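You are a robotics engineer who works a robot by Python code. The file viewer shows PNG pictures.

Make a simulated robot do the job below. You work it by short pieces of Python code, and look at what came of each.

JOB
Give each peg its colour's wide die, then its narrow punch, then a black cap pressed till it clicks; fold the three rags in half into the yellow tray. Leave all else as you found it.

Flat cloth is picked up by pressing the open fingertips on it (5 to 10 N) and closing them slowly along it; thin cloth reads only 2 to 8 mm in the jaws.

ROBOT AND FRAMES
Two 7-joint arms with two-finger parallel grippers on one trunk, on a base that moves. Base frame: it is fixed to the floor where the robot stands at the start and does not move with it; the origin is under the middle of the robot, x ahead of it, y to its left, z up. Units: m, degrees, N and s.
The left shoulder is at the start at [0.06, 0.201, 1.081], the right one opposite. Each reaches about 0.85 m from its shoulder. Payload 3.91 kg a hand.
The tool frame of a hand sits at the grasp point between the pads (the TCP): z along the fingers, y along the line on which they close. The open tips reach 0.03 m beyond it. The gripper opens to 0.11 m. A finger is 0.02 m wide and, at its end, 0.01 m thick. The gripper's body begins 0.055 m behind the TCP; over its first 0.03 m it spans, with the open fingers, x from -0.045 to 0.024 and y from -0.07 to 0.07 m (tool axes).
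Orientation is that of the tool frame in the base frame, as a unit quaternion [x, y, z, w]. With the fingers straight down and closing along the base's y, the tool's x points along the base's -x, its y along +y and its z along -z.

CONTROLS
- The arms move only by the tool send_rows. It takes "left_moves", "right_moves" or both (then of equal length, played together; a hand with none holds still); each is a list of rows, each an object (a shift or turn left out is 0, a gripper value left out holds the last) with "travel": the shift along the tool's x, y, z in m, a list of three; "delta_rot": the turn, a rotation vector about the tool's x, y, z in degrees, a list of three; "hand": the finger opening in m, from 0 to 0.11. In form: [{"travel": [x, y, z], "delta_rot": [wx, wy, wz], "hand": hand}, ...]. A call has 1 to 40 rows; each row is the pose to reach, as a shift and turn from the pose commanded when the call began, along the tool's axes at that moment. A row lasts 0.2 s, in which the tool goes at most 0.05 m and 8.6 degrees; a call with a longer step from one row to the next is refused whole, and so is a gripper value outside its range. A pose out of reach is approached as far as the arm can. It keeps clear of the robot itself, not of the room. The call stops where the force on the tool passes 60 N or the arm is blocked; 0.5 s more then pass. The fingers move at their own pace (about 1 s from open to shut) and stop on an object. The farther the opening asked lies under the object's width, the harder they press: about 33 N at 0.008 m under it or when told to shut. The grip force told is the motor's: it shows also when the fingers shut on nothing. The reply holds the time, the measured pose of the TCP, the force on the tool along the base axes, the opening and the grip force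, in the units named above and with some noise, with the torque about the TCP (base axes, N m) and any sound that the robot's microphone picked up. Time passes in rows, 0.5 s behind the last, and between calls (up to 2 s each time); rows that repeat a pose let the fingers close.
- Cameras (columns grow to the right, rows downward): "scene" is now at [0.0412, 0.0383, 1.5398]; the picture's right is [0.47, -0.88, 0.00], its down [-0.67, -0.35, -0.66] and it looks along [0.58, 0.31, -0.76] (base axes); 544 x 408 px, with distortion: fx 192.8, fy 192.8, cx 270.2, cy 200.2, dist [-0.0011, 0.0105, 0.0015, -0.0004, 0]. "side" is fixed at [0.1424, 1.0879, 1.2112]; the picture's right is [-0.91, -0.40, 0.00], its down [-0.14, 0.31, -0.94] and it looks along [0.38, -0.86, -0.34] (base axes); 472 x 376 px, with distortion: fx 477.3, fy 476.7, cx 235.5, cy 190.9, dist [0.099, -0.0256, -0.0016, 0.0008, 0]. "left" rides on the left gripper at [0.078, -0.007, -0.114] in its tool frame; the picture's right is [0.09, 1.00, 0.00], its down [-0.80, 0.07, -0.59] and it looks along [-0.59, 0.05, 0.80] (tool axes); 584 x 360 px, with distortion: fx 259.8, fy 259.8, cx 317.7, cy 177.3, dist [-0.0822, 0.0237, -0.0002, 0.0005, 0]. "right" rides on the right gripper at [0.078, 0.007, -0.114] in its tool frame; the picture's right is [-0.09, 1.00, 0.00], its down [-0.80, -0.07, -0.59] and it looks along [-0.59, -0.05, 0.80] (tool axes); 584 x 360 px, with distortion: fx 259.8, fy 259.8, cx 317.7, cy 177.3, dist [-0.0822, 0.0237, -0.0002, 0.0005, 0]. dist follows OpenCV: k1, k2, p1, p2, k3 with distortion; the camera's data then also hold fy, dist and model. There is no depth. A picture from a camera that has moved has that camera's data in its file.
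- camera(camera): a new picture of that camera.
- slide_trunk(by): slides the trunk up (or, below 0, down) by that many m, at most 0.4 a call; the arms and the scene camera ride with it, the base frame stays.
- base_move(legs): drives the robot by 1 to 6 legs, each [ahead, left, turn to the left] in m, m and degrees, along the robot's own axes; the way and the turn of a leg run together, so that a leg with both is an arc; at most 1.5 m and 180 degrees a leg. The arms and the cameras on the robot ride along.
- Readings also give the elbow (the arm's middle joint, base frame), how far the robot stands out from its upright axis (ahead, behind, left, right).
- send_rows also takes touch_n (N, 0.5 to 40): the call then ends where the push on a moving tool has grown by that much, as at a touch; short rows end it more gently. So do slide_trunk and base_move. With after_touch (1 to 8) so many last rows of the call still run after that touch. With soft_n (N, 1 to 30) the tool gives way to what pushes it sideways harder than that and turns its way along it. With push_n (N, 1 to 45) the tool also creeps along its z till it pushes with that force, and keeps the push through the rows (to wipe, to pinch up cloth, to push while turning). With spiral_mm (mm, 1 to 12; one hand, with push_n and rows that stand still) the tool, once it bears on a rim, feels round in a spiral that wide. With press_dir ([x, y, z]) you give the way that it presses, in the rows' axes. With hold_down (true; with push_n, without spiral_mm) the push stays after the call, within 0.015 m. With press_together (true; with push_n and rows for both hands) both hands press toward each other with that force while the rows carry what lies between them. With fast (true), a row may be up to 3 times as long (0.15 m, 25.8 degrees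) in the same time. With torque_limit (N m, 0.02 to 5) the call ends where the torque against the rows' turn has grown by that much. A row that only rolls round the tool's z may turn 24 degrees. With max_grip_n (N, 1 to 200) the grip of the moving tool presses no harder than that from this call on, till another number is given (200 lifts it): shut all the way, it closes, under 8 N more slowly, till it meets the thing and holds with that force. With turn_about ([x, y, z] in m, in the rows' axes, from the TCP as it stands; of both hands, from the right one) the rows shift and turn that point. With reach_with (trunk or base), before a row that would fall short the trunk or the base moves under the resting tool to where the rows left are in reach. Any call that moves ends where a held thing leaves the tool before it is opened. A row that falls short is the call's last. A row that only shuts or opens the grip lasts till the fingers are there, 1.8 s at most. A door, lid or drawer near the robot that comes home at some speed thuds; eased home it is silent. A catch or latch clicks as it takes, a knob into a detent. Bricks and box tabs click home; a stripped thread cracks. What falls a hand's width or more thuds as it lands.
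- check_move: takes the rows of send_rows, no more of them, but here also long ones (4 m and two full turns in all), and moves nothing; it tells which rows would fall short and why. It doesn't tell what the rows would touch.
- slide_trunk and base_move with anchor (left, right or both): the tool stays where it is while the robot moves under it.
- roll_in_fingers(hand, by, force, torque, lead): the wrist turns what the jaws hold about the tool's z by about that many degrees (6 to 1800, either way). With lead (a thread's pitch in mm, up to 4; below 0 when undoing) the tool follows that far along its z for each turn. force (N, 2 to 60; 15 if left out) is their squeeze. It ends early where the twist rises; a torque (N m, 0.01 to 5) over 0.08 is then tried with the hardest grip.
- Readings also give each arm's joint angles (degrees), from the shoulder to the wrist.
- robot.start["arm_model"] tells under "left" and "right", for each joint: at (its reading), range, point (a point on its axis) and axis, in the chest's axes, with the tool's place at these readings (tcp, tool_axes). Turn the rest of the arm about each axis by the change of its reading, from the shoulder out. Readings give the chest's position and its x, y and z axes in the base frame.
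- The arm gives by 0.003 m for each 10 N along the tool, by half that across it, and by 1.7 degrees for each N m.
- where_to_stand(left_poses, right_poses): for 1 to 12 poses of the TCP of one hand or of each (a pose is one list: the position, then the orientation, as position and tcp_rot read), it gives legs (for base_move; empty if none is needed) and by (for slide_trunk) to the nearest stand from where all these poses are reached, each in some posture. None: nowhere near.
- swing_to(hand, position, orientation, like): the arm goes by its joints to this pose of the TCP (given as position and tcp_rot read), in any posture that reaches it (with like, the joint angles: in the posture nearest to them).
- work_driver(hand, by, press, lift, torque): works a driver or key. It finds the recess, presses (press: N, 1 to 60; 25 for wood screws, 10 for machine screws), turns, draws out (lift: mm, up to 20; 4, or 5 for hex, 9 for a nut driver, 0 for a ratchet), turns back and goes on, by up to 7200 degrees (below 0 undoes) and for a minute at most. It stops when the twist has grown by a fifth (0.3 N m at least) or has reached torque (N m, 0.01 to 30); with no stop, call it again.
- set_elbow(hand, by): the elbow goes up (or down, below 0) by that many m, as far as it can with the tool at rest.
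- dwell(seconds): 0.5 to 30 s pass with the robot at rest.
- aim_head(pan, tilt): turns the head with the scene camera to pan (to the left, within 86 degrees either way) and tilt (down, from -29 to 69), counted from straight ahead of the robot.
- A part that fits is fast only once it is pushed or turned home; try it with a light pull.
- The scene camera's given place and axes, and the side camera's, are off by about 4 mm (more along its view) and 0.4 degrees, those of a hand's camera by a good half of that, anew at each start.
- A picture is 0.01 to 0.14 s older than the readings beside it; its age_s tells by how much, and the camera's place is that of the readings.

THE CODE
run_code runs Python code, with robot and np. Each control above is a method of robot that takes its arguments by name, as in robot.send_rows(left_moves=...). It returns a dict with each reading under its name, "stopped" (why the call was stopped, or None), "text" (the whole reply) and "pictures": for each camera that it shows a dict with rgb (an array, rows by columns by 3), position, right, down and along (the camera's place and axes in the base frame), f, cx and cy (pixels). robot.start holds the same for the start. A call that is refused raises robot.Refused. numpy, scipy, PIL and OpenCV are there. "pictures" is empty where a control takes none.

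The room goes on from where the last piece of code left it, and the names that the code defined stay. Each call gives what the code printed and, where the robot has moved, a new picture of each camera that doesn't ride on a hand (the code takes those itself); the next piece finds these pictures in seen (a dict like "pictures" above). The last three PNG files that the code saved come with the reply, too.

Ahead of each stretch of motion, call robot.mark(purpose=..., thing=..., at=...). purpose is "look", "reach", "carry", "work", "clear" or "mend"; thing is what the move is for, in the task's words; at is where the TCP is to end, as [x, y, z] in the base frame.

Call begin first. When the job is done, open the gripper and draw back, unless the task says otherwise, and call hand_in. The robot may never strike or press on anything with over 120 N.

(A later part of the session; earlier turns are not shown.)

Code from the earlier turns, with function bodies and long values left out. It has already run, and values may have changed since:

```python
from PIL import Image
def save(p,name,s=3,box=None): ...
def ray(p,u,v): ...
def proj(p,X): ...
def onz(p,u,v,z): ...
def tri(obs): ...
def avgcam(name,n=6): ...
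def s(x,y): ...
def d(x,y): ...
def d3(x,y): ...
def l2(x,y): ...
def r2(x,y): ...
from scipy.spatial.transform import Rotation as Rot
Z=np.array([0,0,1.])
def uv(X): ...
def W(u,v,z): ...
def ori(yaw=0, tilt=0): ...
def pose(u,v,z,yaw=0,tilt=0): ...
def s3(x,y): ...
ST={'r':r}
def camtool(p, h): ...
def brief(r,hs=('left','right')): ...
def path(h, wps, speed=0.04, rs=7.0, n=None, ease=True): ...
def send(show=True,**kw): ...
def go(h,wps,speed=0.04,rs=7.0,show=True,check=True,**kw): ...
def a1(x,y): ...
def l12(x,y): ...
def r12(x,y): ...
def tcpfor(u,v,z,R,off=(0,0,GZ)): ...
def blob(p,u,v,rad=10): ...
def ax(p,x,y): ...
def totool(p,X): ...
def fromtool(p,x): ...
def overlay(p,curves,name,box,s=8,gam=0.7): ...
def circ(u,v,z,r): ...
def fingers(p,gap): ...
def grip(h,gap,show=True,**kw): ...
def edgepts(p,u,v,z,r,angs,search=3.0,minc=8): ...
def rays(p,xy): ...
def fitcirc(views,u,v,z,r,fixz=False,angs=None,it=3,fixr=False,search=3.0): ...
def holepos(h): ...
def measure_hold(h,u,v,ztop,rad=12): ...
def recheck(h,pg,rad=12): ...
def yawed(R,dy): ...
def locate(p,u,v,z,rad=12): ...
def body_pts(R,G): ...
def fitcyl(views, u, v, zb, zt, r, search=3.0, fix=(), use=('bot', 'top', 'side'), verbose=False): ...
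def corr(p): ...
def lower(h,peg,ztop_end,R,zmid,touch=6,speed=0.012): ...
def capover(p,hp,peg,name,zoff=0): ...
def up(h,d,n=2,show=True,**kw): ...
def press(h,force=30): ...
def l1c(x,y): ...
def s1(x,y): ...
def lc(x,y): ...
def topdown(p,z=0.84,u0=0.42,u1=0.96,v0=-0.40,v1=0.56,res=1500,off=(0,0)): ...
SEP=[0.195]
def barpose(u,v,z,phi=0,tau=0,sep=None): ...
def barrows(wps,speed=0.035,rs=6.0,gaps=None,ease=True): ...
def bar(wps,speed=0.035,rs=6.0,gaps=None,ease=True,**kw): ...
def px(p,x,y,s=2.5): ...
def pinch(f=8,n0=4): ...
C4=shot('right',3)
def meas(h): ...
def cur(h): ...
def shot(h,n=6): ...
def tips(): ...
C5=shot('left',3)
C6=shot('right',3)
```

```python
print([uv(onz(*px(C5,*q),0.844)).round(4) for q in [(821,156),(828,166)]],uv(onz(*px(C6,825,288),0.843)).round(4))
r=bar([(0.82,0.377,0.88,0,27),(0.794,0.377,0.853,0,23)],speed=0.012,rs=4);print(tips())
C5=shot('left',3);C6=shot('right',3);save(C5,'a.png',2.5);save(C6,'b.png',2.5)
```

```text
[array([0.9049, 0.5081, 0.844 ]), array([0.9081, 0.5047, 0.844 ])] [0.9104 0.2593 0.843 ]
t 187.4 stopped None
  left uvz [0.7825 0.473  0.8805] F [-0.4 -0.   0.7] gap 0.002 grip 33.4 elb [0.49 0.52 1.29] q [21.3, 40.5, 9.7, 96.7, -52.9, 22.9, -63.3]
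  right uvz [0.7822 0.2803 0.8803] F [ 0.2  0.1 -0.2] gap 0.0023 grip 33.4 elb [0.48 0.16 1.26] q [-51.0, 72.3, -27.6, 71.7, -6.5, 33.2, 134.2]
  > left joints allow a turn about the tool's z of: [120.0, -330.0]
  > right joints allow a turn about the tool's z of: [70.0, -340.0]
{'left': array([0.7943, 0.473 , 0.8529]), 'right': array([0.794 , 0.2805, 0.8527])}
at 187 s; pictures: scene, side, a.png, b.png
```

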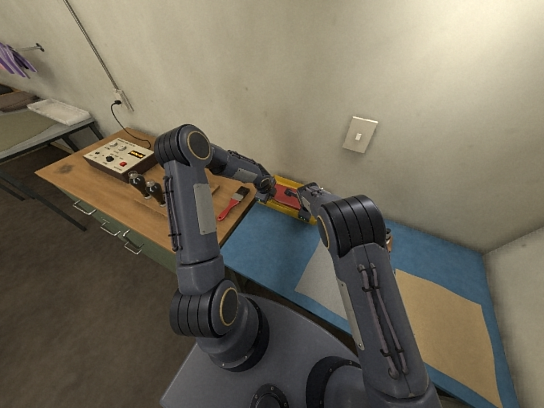

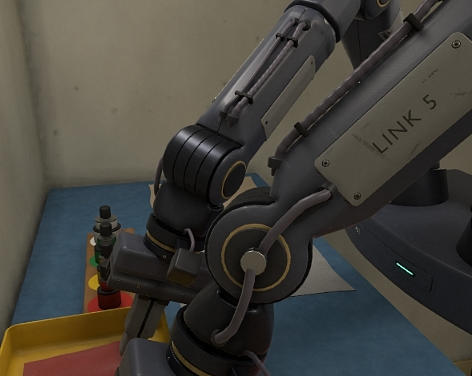

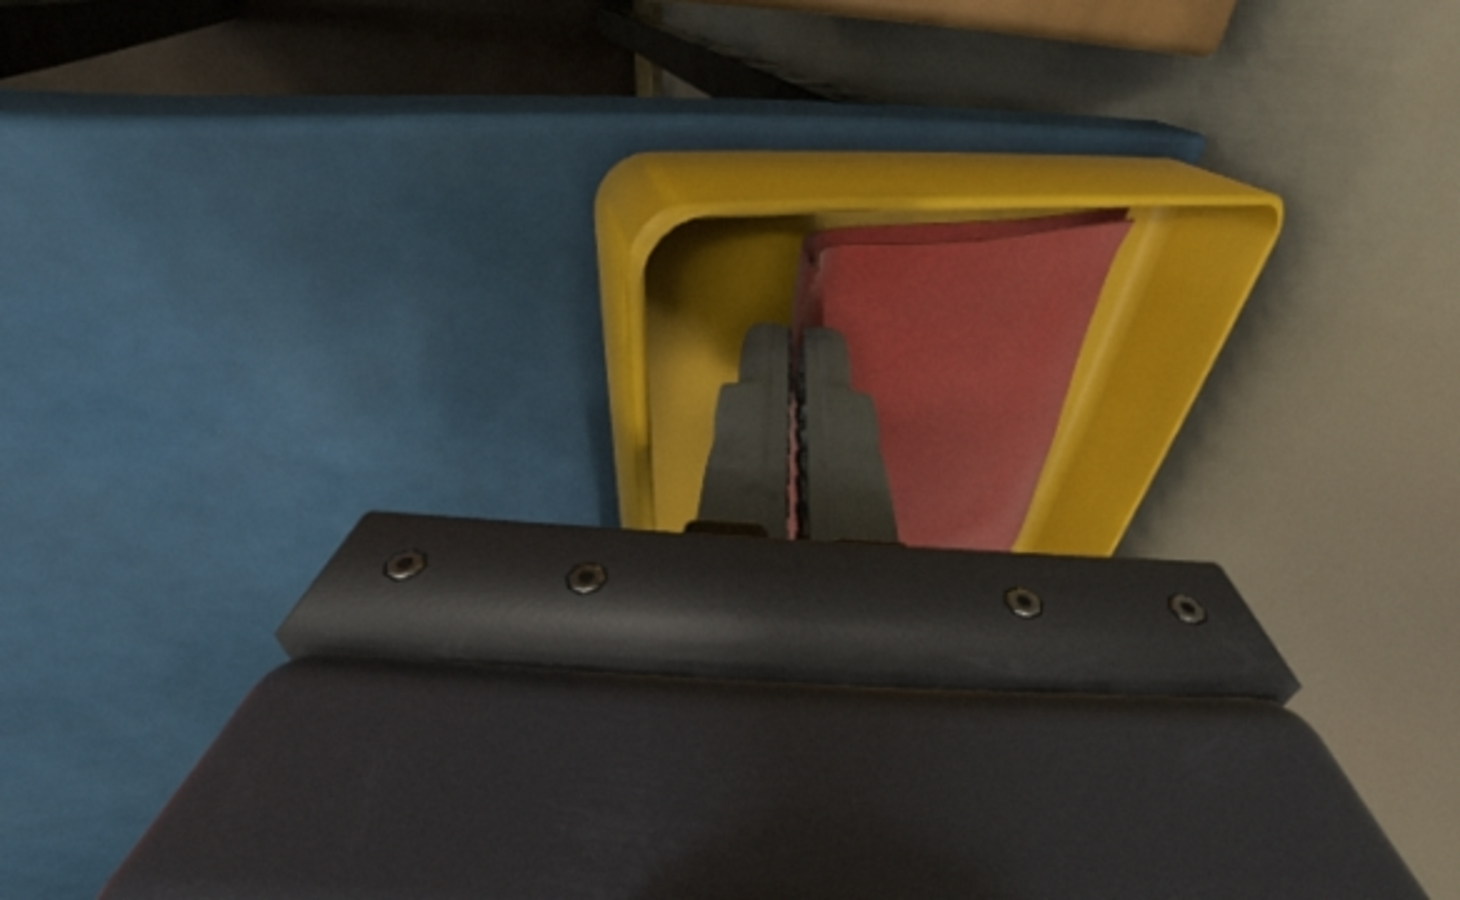

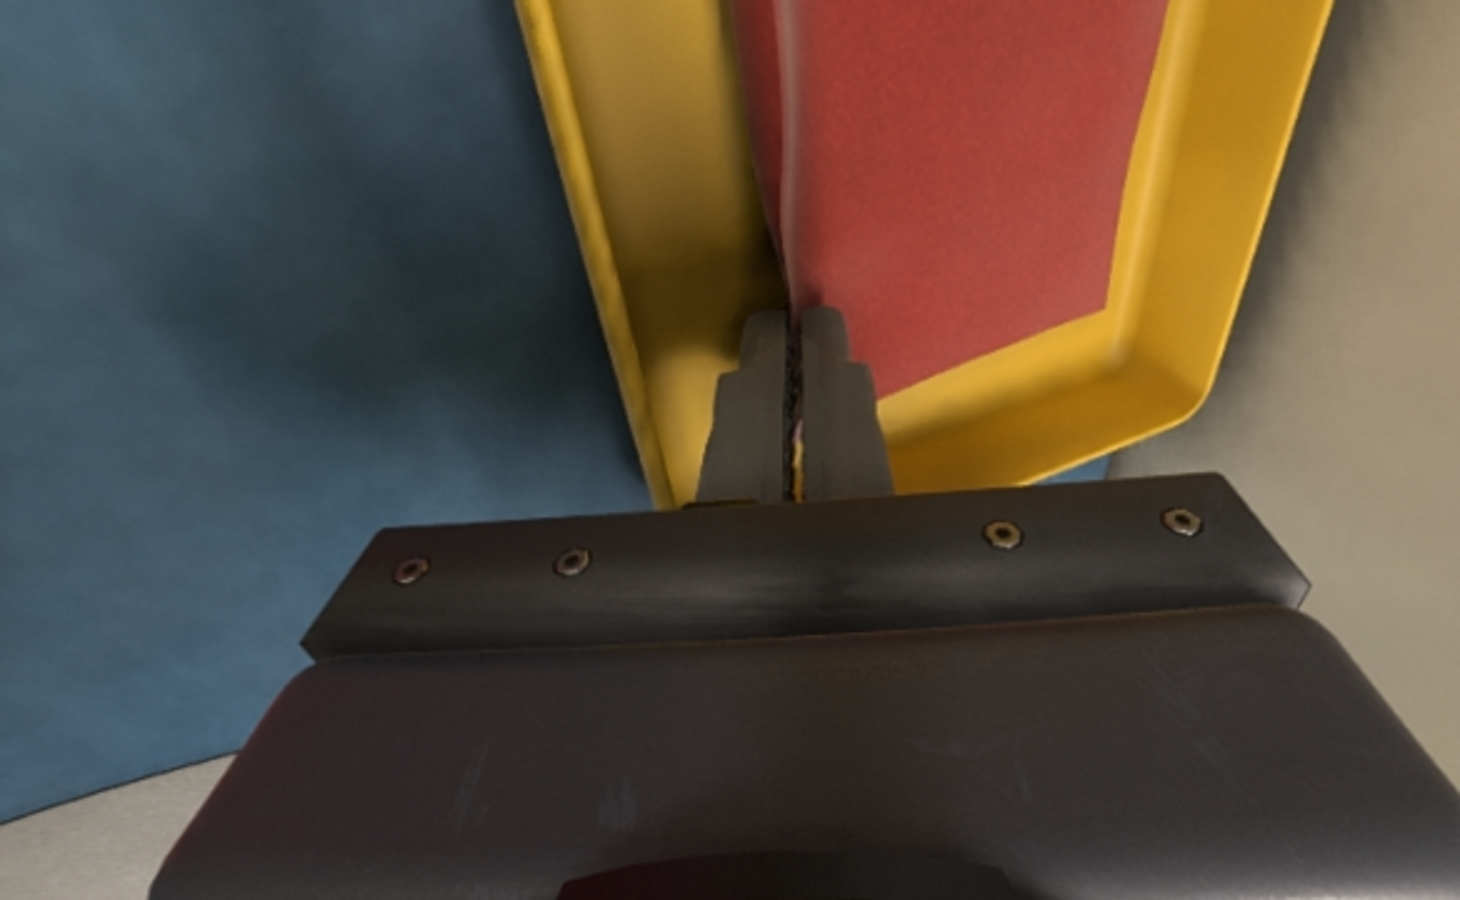

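```python
robot.mark(purpose='clear',thing='red rag',at=list(barpose(0.78,0.377,0.91,0,20)['right'][0]))
r=send(left_moves=[{'hand':0.016}],right_moves=[{'hand':0.016}])
robot.mark(purpose='reach',thing='grey rag',at=list(barpose(0.59,0.0755,0.8435,-3.6,0)['right'][0]))
SEP[0]=0.195
r=bar([(0.786,0.377,0.878,0,22),(0.77,0.37,0.92,0,18),(0.68,0.27,0.945,-1,8),(0.60,0.11,0.915,-3.3,1),(0.59,0.0755,0.875,-3.6,0)],speed=0.032,gaps=[None,None,0.04,0.04,0.04]);print(tips())
C7=shot('left',3);C8=shot('right',3)
D5=avgcam('side',4);S6=avgcam('scene',4)
save(D5,'a.png',3)
Image.fromarray(np.hstack([topdown(C7,0.84,v0=-0.15,v1=0.35),topdown(C8,0.839,v0=-0.25,v1=0.25)])).save('b.png')
save(S6,'c.png',6,(220,140,400,300))
```

```text
t 188.2 stopped None
  left uvz [0.7829 0.4733 0.8806] F [-0.4  0.   0.6] gap 0.0162 grip 0.0 elb [0.49 0.52 1.29] q [21.5, 40.5, 9.9, 96.6, -52.7, 23.1, -63.5]
  right uvz [0.7827 0.2799 0.8804] F [ 0.   0.2 -0.4] gap 0.0162 grip 0.2 elb [0.48 0.16 1.26] q [-50.9, 72.3, -27.5, 71.6, -6.6, 33.4, 134.2]
  > left joints allow a turn about the tool's z of: [120.0, -330.0]
  > right joints allow a turn about the tool's z of: [70.0, -340.0]
t 192.6 stopped None
  left uvz [0.5966 0.1725 0.9044] F [0.3 0.  0.1] gap 0.0403 grip 0.2 elb [0.51 0.38 1.32] q [-14.8, 45.2, 20.5, 111.4, -46.2, 47.0, -24.0]
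  right uvz [ 0.5841 -0.0218  0.9055] F [-0.   0.4  0. ] gap 0.0403 grip 0.1 elb [ 0.43 -0.05  1.38] q [-31.6, 31.4, -30.7, 124.2, -9.5, 30.1, 105.9]
  > left joints allow a turn about the tool's z of: [160.0, -280.0]
  > right joints allow a turn about the tool's z of: [130.0, -330.0]
{'left': array([0.5967, 0.1727, 0.8744]), 'right': array([ 0.584 , -0.0219,  0.8755])}
at 193 s; pictures: scene, side, a.png, b.png, c.png
```

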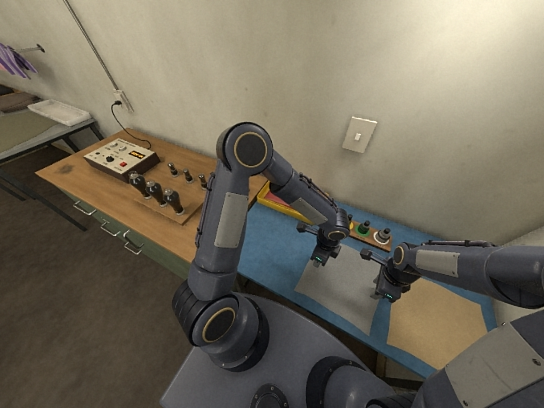

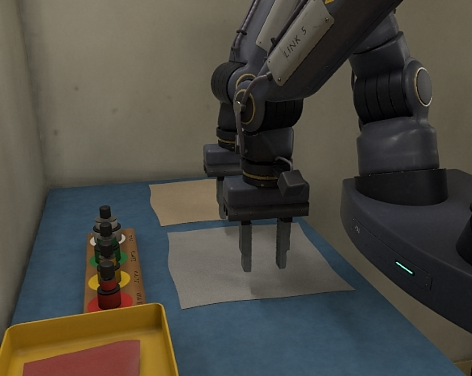

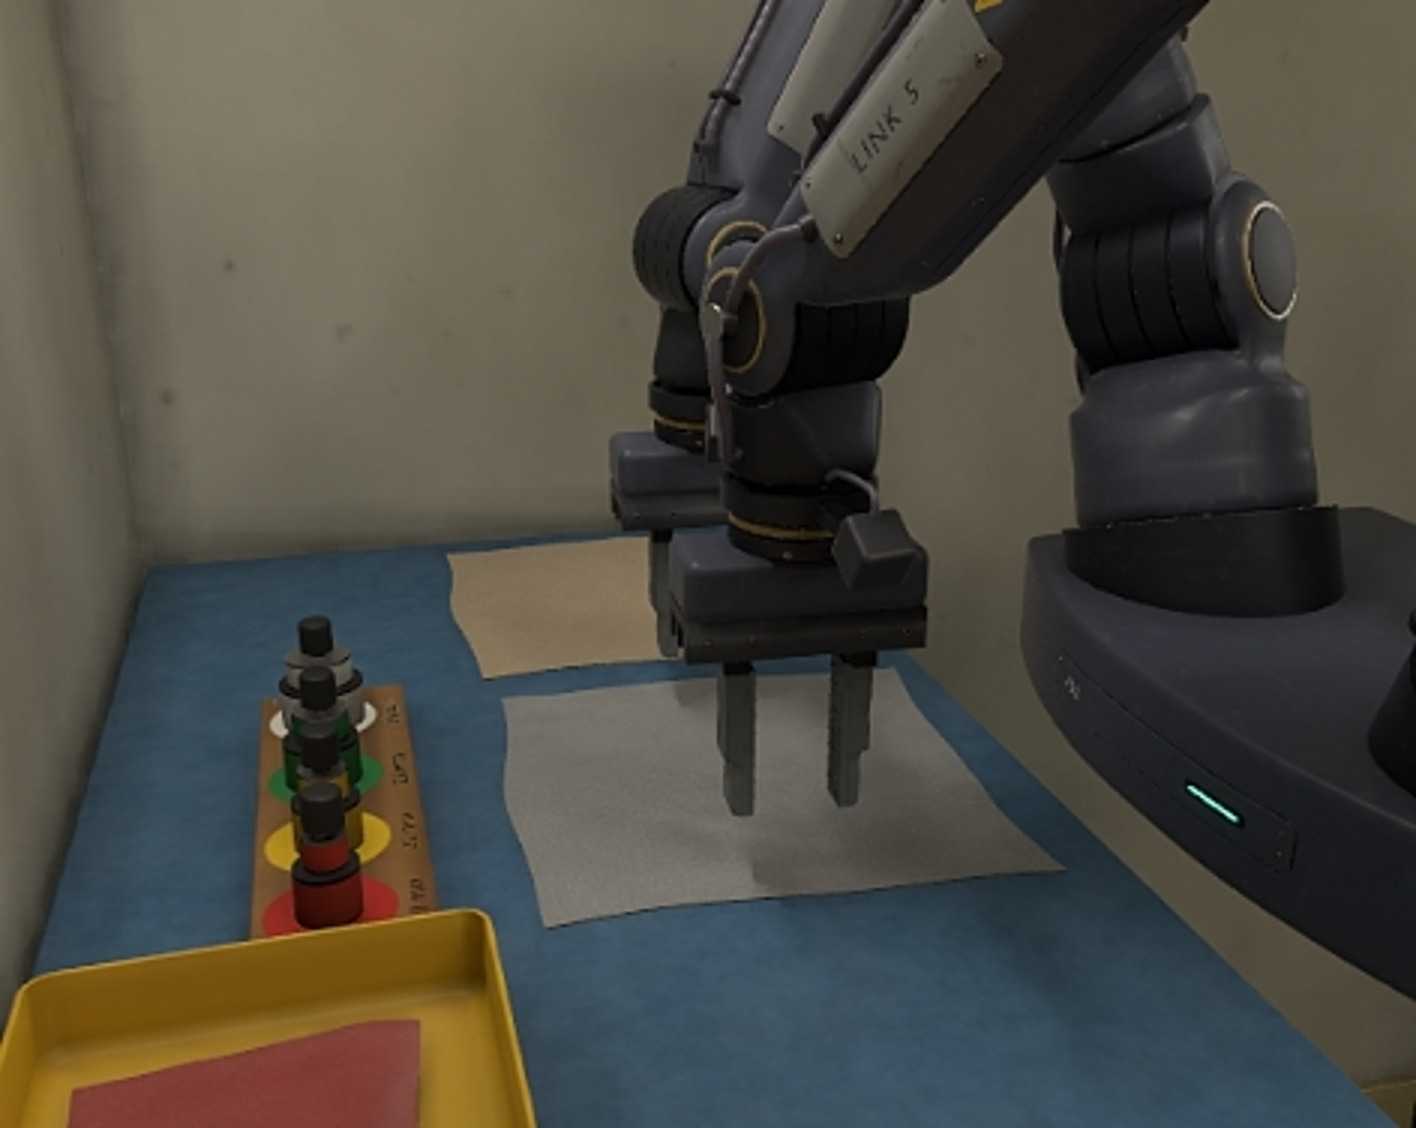

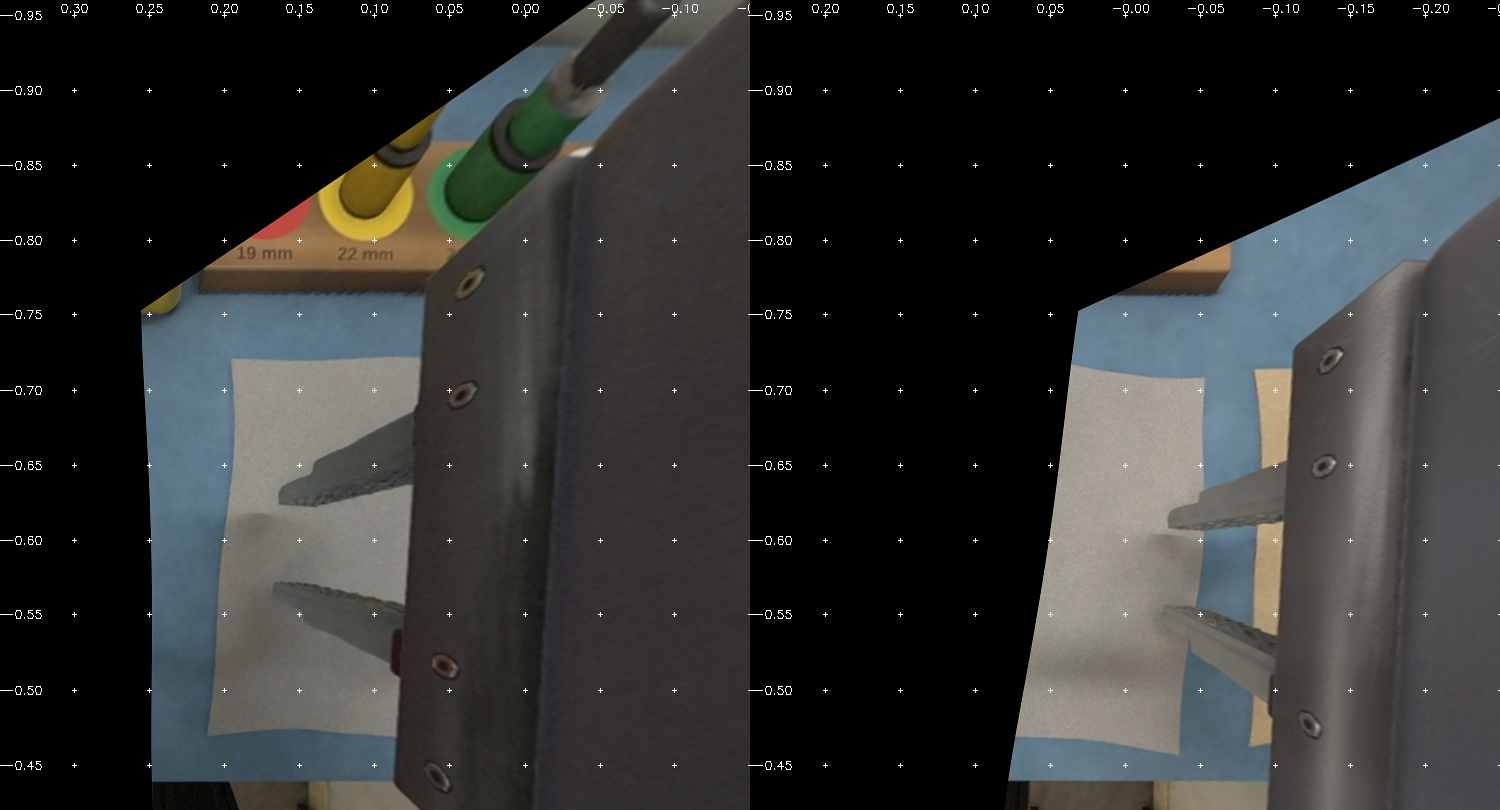

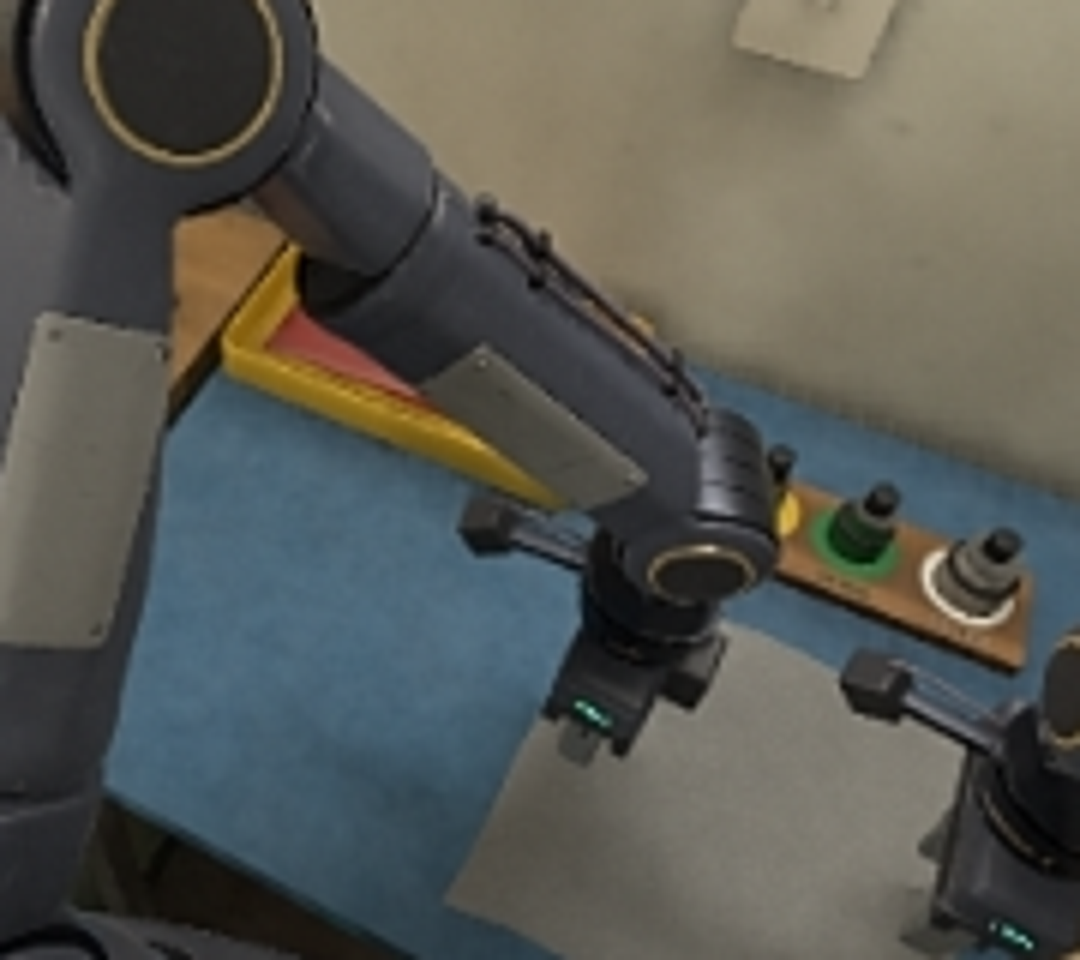

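```python
r=bar([(0.59,0.0755,0.8432,-3.6)],speed=0.016);print(tips())
robot.mark(purpose='work',thing='grey rag',at=list(meas('right')[0]-Z*0.0015))
def pinch(f=7,n0=4):
    rows=[{}]*n0+[{'hand':0.0}]*2
    r=send(left_moves=rows,right_moves=rows,push_n=f);print(tips());return r
r=pinch()
C3=shot('left',3);C4=shot('right',3);save(C3,'a.png',2.5);save(C4,'b.png',2.5)
```

```text
t 193.7 stopped None
  left uvz [0.596  0.1729 0.8739] F [0.1 0.  0.3] gap 0.0403 grip 0.1 elb [0.53 0.38 1.31] q [-14.8, 49.1, 17.9, 111.9, -49.3, 42.3, -22.1]
  right uvz [ 0.5834 -0.0216  0.8728] F [-0.   0.3 -0.1] gap 0.0403 grip 0.0 elb [ 0.46 -0.05  1.36] q [-27.5, 36.9, -28.6, 124.8, -7.7, 23.2, 104.3]
  > left joints allow a turn about the tool's z of: [160.0, -280.0]
  > right joints allow a turn about the tool's z of: [130.0, -330.0]
{'left': array([0.596 , 0.1727, 0.8439]), 'right': array([ 0.5834, -0.0214,  0.8428])}
t 199.8 stopped None
  left uvz [0.596  0.1728 0.8713] F [0.1 0.  7.4] gap 0.0023 grip 32.6 elb [0.53 0.37 1.31] q [-15.0, 49.5, 17.5, 111.7, -49.6, 41.9, -21.7]
  right uvz [ 0.5843 -0.0214  0.8718] F [-0.6  1.9  6.8] gap 0.0033 grip 5.1 elb [ 0.46 -0.05  1.36] q [-26.9, 37.2, -28.2, 124.3, -7.4, 23.5, 103.7]
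  > left joints allow a turn about the tool's z of: [160.0, -280.0]
  > right joints allow a turn about the tool's z of: [130.0, -330.0]
{'left': array([0.596 , 0.1726, 0.8413]), 'right': array([ 0.5842, -0.0211,  0.8418])}
at 200 s; pictures: scene, side, a.png, b.png
```

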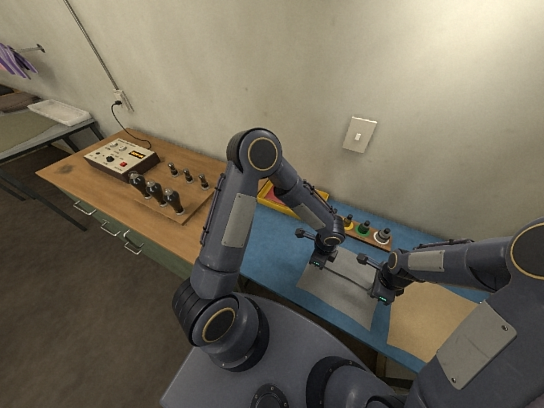

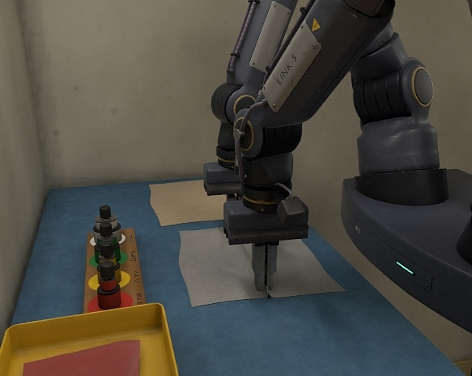

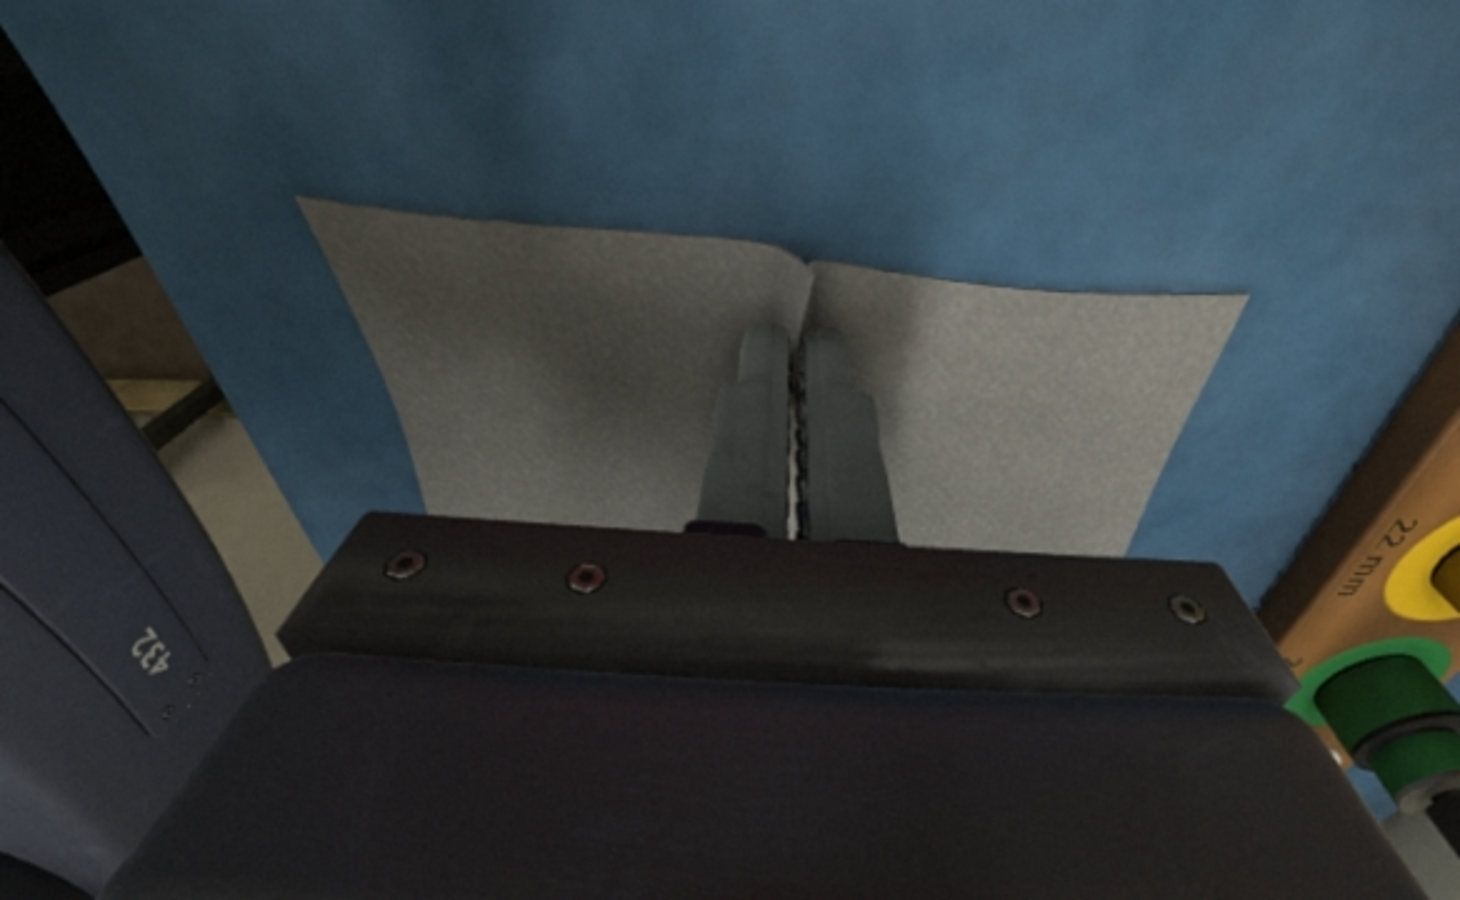

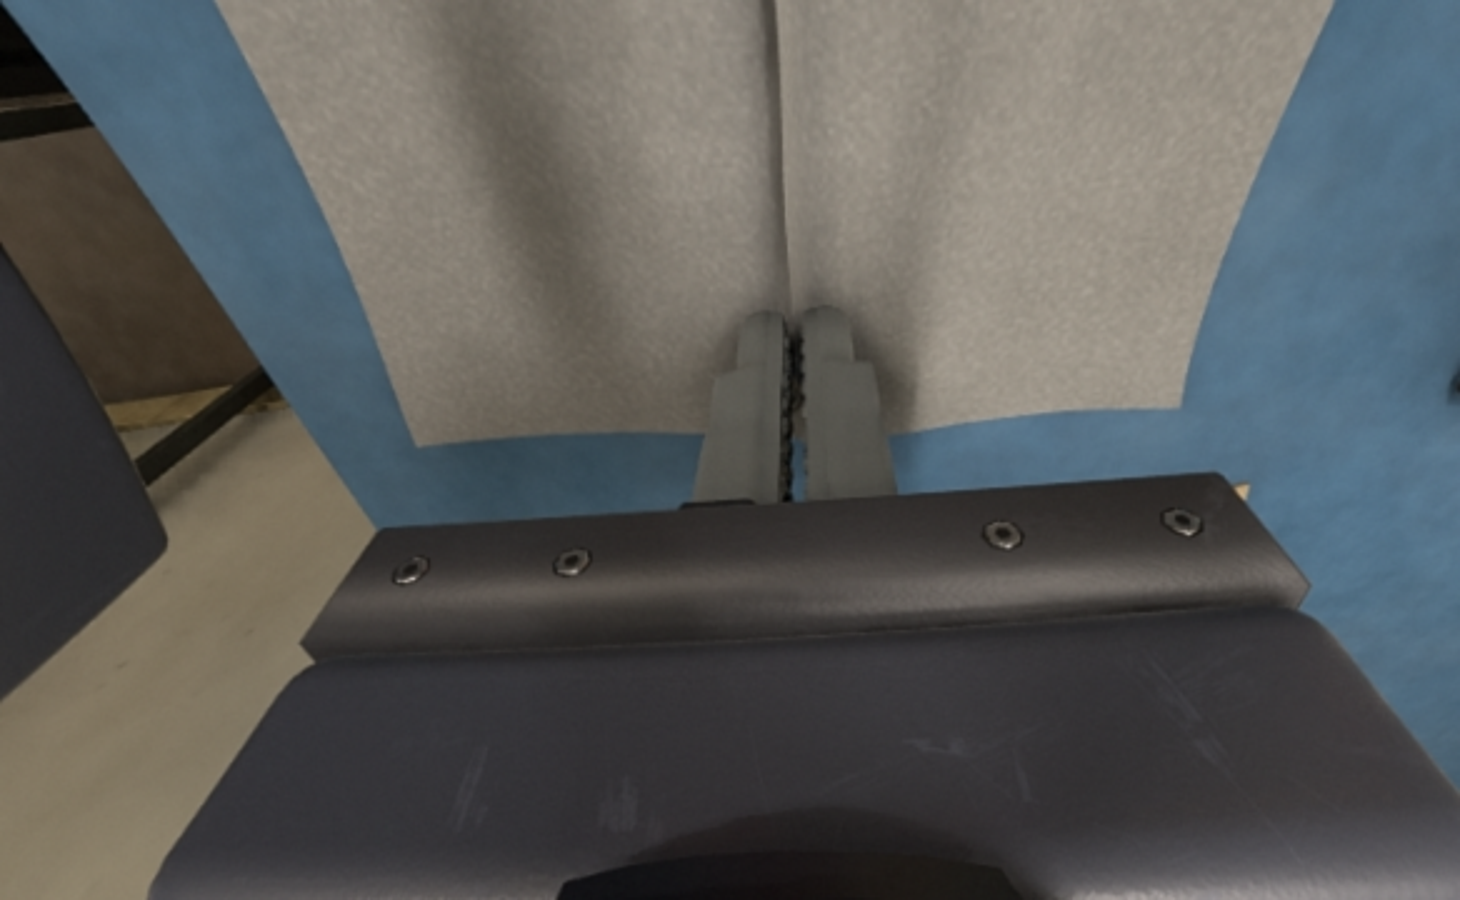

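```python
robot.mark(purpose='mend',thing='grey rag',at=list(meas('right')[0]))
r=send(right_moves=[{'hand':0.012},{'hand':0.0},{'hand':0.0}])
assert r['right_gripper_force']>25 and r['right_finger_gap']>0.0012
tp=tips();SEP[0]=float(np.linalg.norm(tp['left']-tp['right']))-0.001;print(SEP)
robot.mark(purpose='work',thing='grey rag',at=list(barpose(0.615,0.16,1.015,-2,10)['right'][0]))
r=bar([(0.59,0.0757,0.875,-3.5,0),(0.592,0.085,0.955,-3.3,2),(0.615,0.16,1.015,-2,10)],speed=0.023);print(tips())
C5=shot('left',3);C6=shot('right',3);save(C5,'a.png',2.5);save(C6,'b.png',2.5);save(avgcam('side',3),'c.png',3)
```

```text
t 202.8 stopped None
  right uvz [ 0.5846 -0.0216  0.8721] F [-0.   1.7  1.4] gap 0.0023 grip 33.0 elb [ 0.46 -0.05  1.36] q [-26.6, 37.1, -28.0, 124.2, -7.3, 23.8, 103.5]
  > right joints allow a turn about the tool's z of: [130.0, -330.0]
[0.19314255071982542]
t 206.0 stopped None
  left uvz [0.6128 0.2566 1.045 ] F [ 0.1 -0.1  0.2] gap 0.002 grip 33.0 elb [0.38 0.46 1.38] q [-5.6, 17.8, 26.0, 113.9, -36.2, 57.2, -41.1]
  right uvz [0.6049 0.0656 1.0421] F [-0.   0.3 -0.3] gap 0.0023 grip 33.2 elb [ 0.34 -0.06  1.41] q [-57.7, 19.0, -33.6, 115.2, -17.1, 49.4, 126.9]
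  > left joints allow a turn about the tool's z of: [160.0, -220.0]
  > right joints allow a turn about the tool's z of: [120.0, -320.0]
{'left': array([0.618 , 0.2565, 1.0155]), 'right': array([0.6102, 0.065 , 1.0126])}
at 207 s; pictures: scene, side, a.png, b.png, c.png
```

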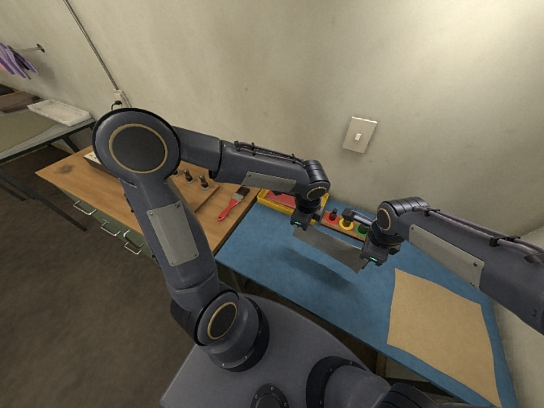

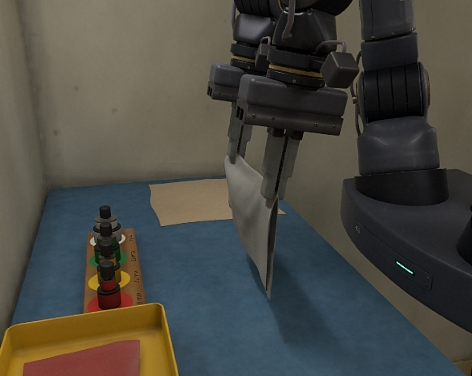

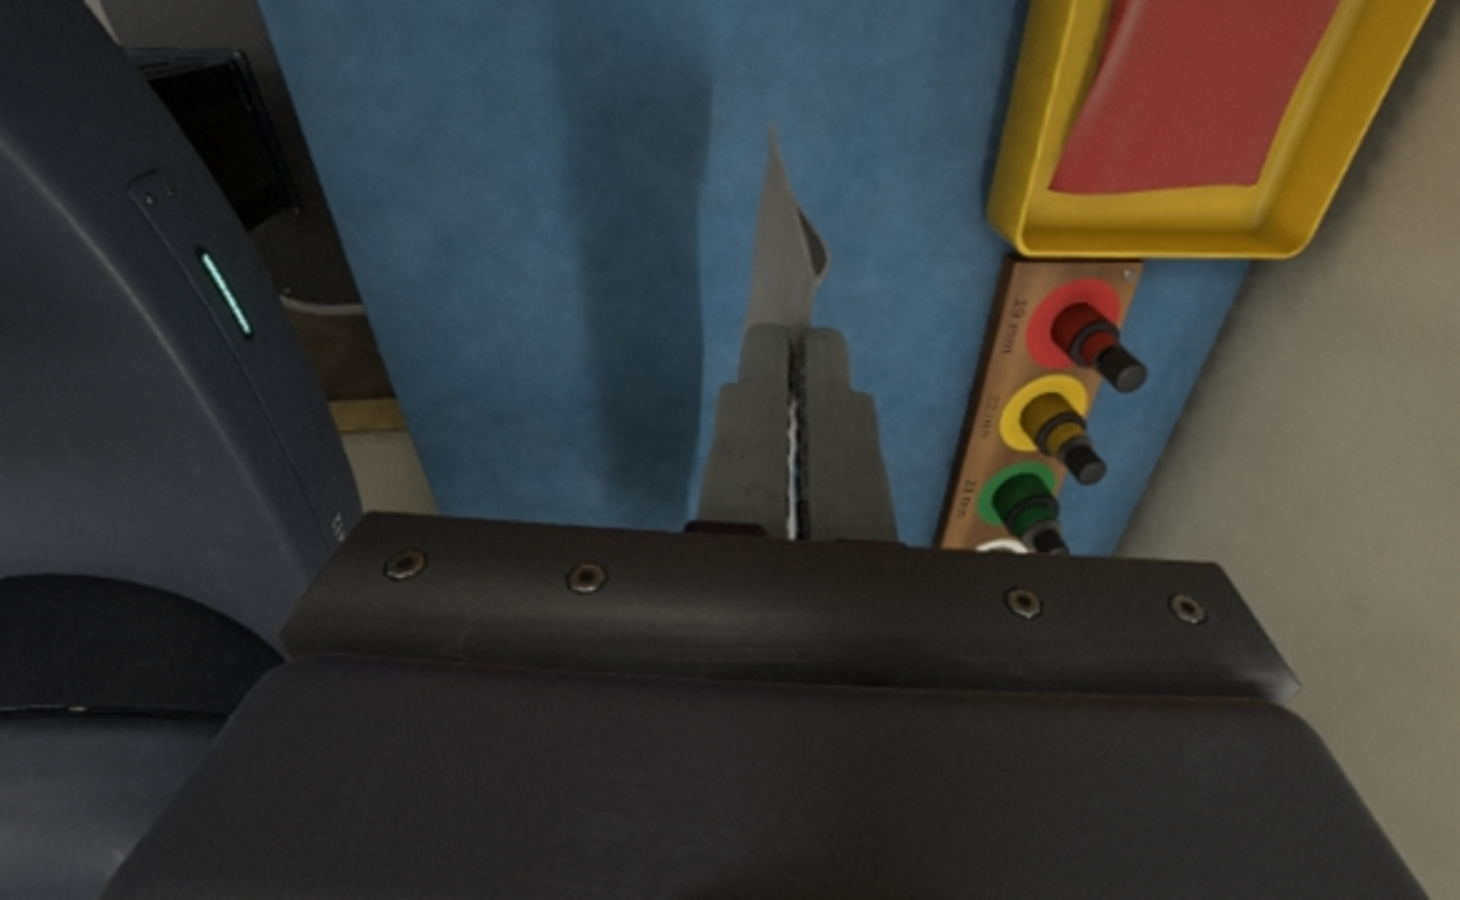

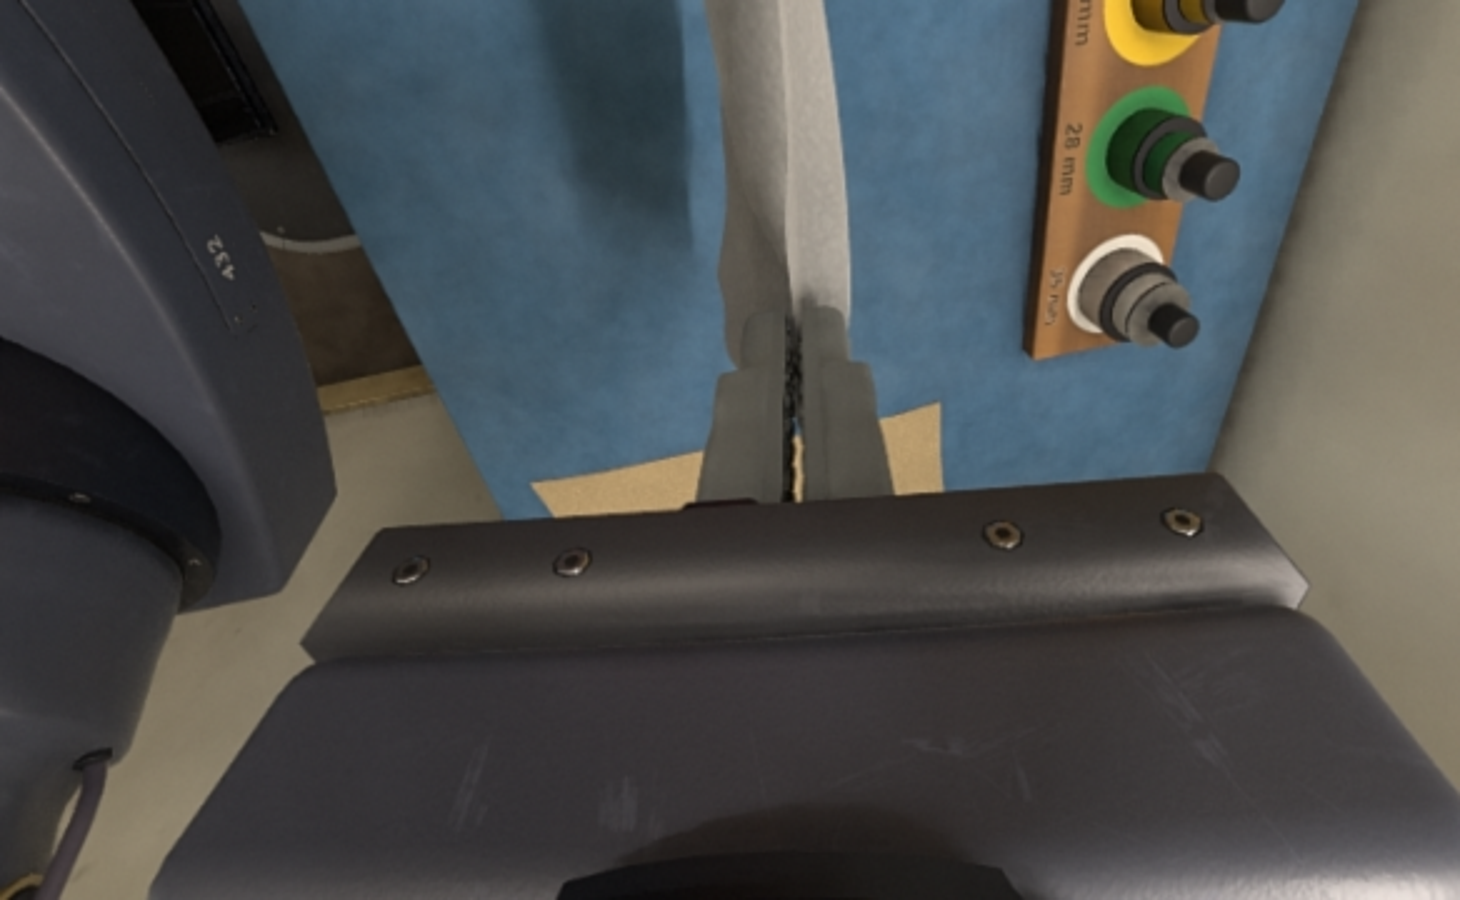

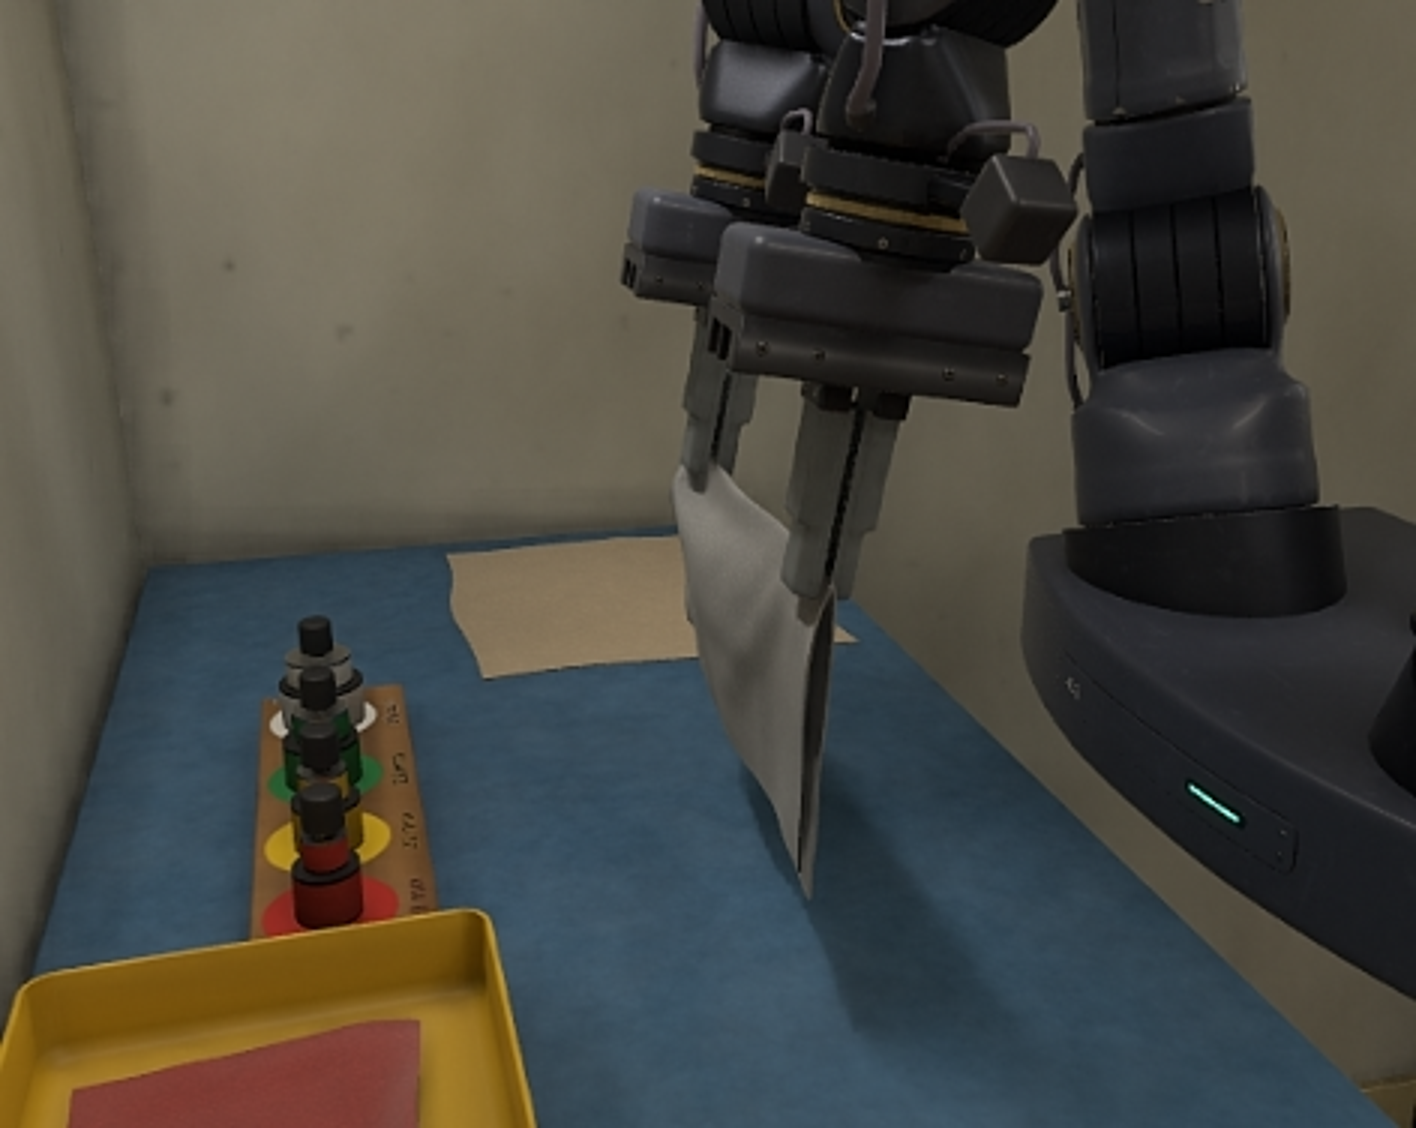

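```python
for a,b in [((1050,190),(420,1022)),((1257,184),(72,1092))]:
    X,e=tri([px(C5,*a),px(D5,*b,3)]);print(uv(X).round(4),e)
SEP[0]=0.1925
robot.mark(purpose='carry',thing='grey rag',at=list(barpose(0.794,0.376,0.86,0,23)['right'][0]))
r=bar([(0.68,0.31,1.022,-0.7,19),(0.78,0.368,1.022,0,28),(0.875,0.376,1.012,0,35),(0.904,0.376,0.985,0,35),(0.897,0.376,0.957,0,35),(0.857,0.376,0.918,0,30)],speed=0.021,rs=4);print(tips())
C5=shot('left',3);C6=shot('right',3);save(C5,'a.png',2.5);save(C6,'b.png',2.5)
```

```text
[0.7812 0.2537 0.8437] [0.0002, 0.0002]
[0.9069 0.2605 0.8451] [0.0004, 0.0004]
t 213.3 stopped None
  left uvz [0.8415 0.473  0.944 ] F [-0.3 -0.4  0.7] gap 0.0023 grip 33.5 elb [0.48 0.51 1.3 ] q [17.7, 39.0, 9.6, 87.5, -42.7, 25.2, -72.6]
  right uvz [0.8419 0.2796 0.9454] F [ 0.2  0.2 -0.5] gap 0.0023 grip 32.4 elb [0.5  0.14 1.27] q [-47.4, 70.4, -26.2, 61.2, -14.0, 38.9, 135.3]
  > left joints allow a turn about the tool's z of: [110.0, -320.0]
  > right joints allow a turn about the tool's z of: [70.0, -330.0]
{'left': array([0.8566, 0.4729, 0.918 ]), 'right': array([0.8568, 0.2796, 0.9194])}
at 213 s; pictures: scene, side, a.png, b.png
```

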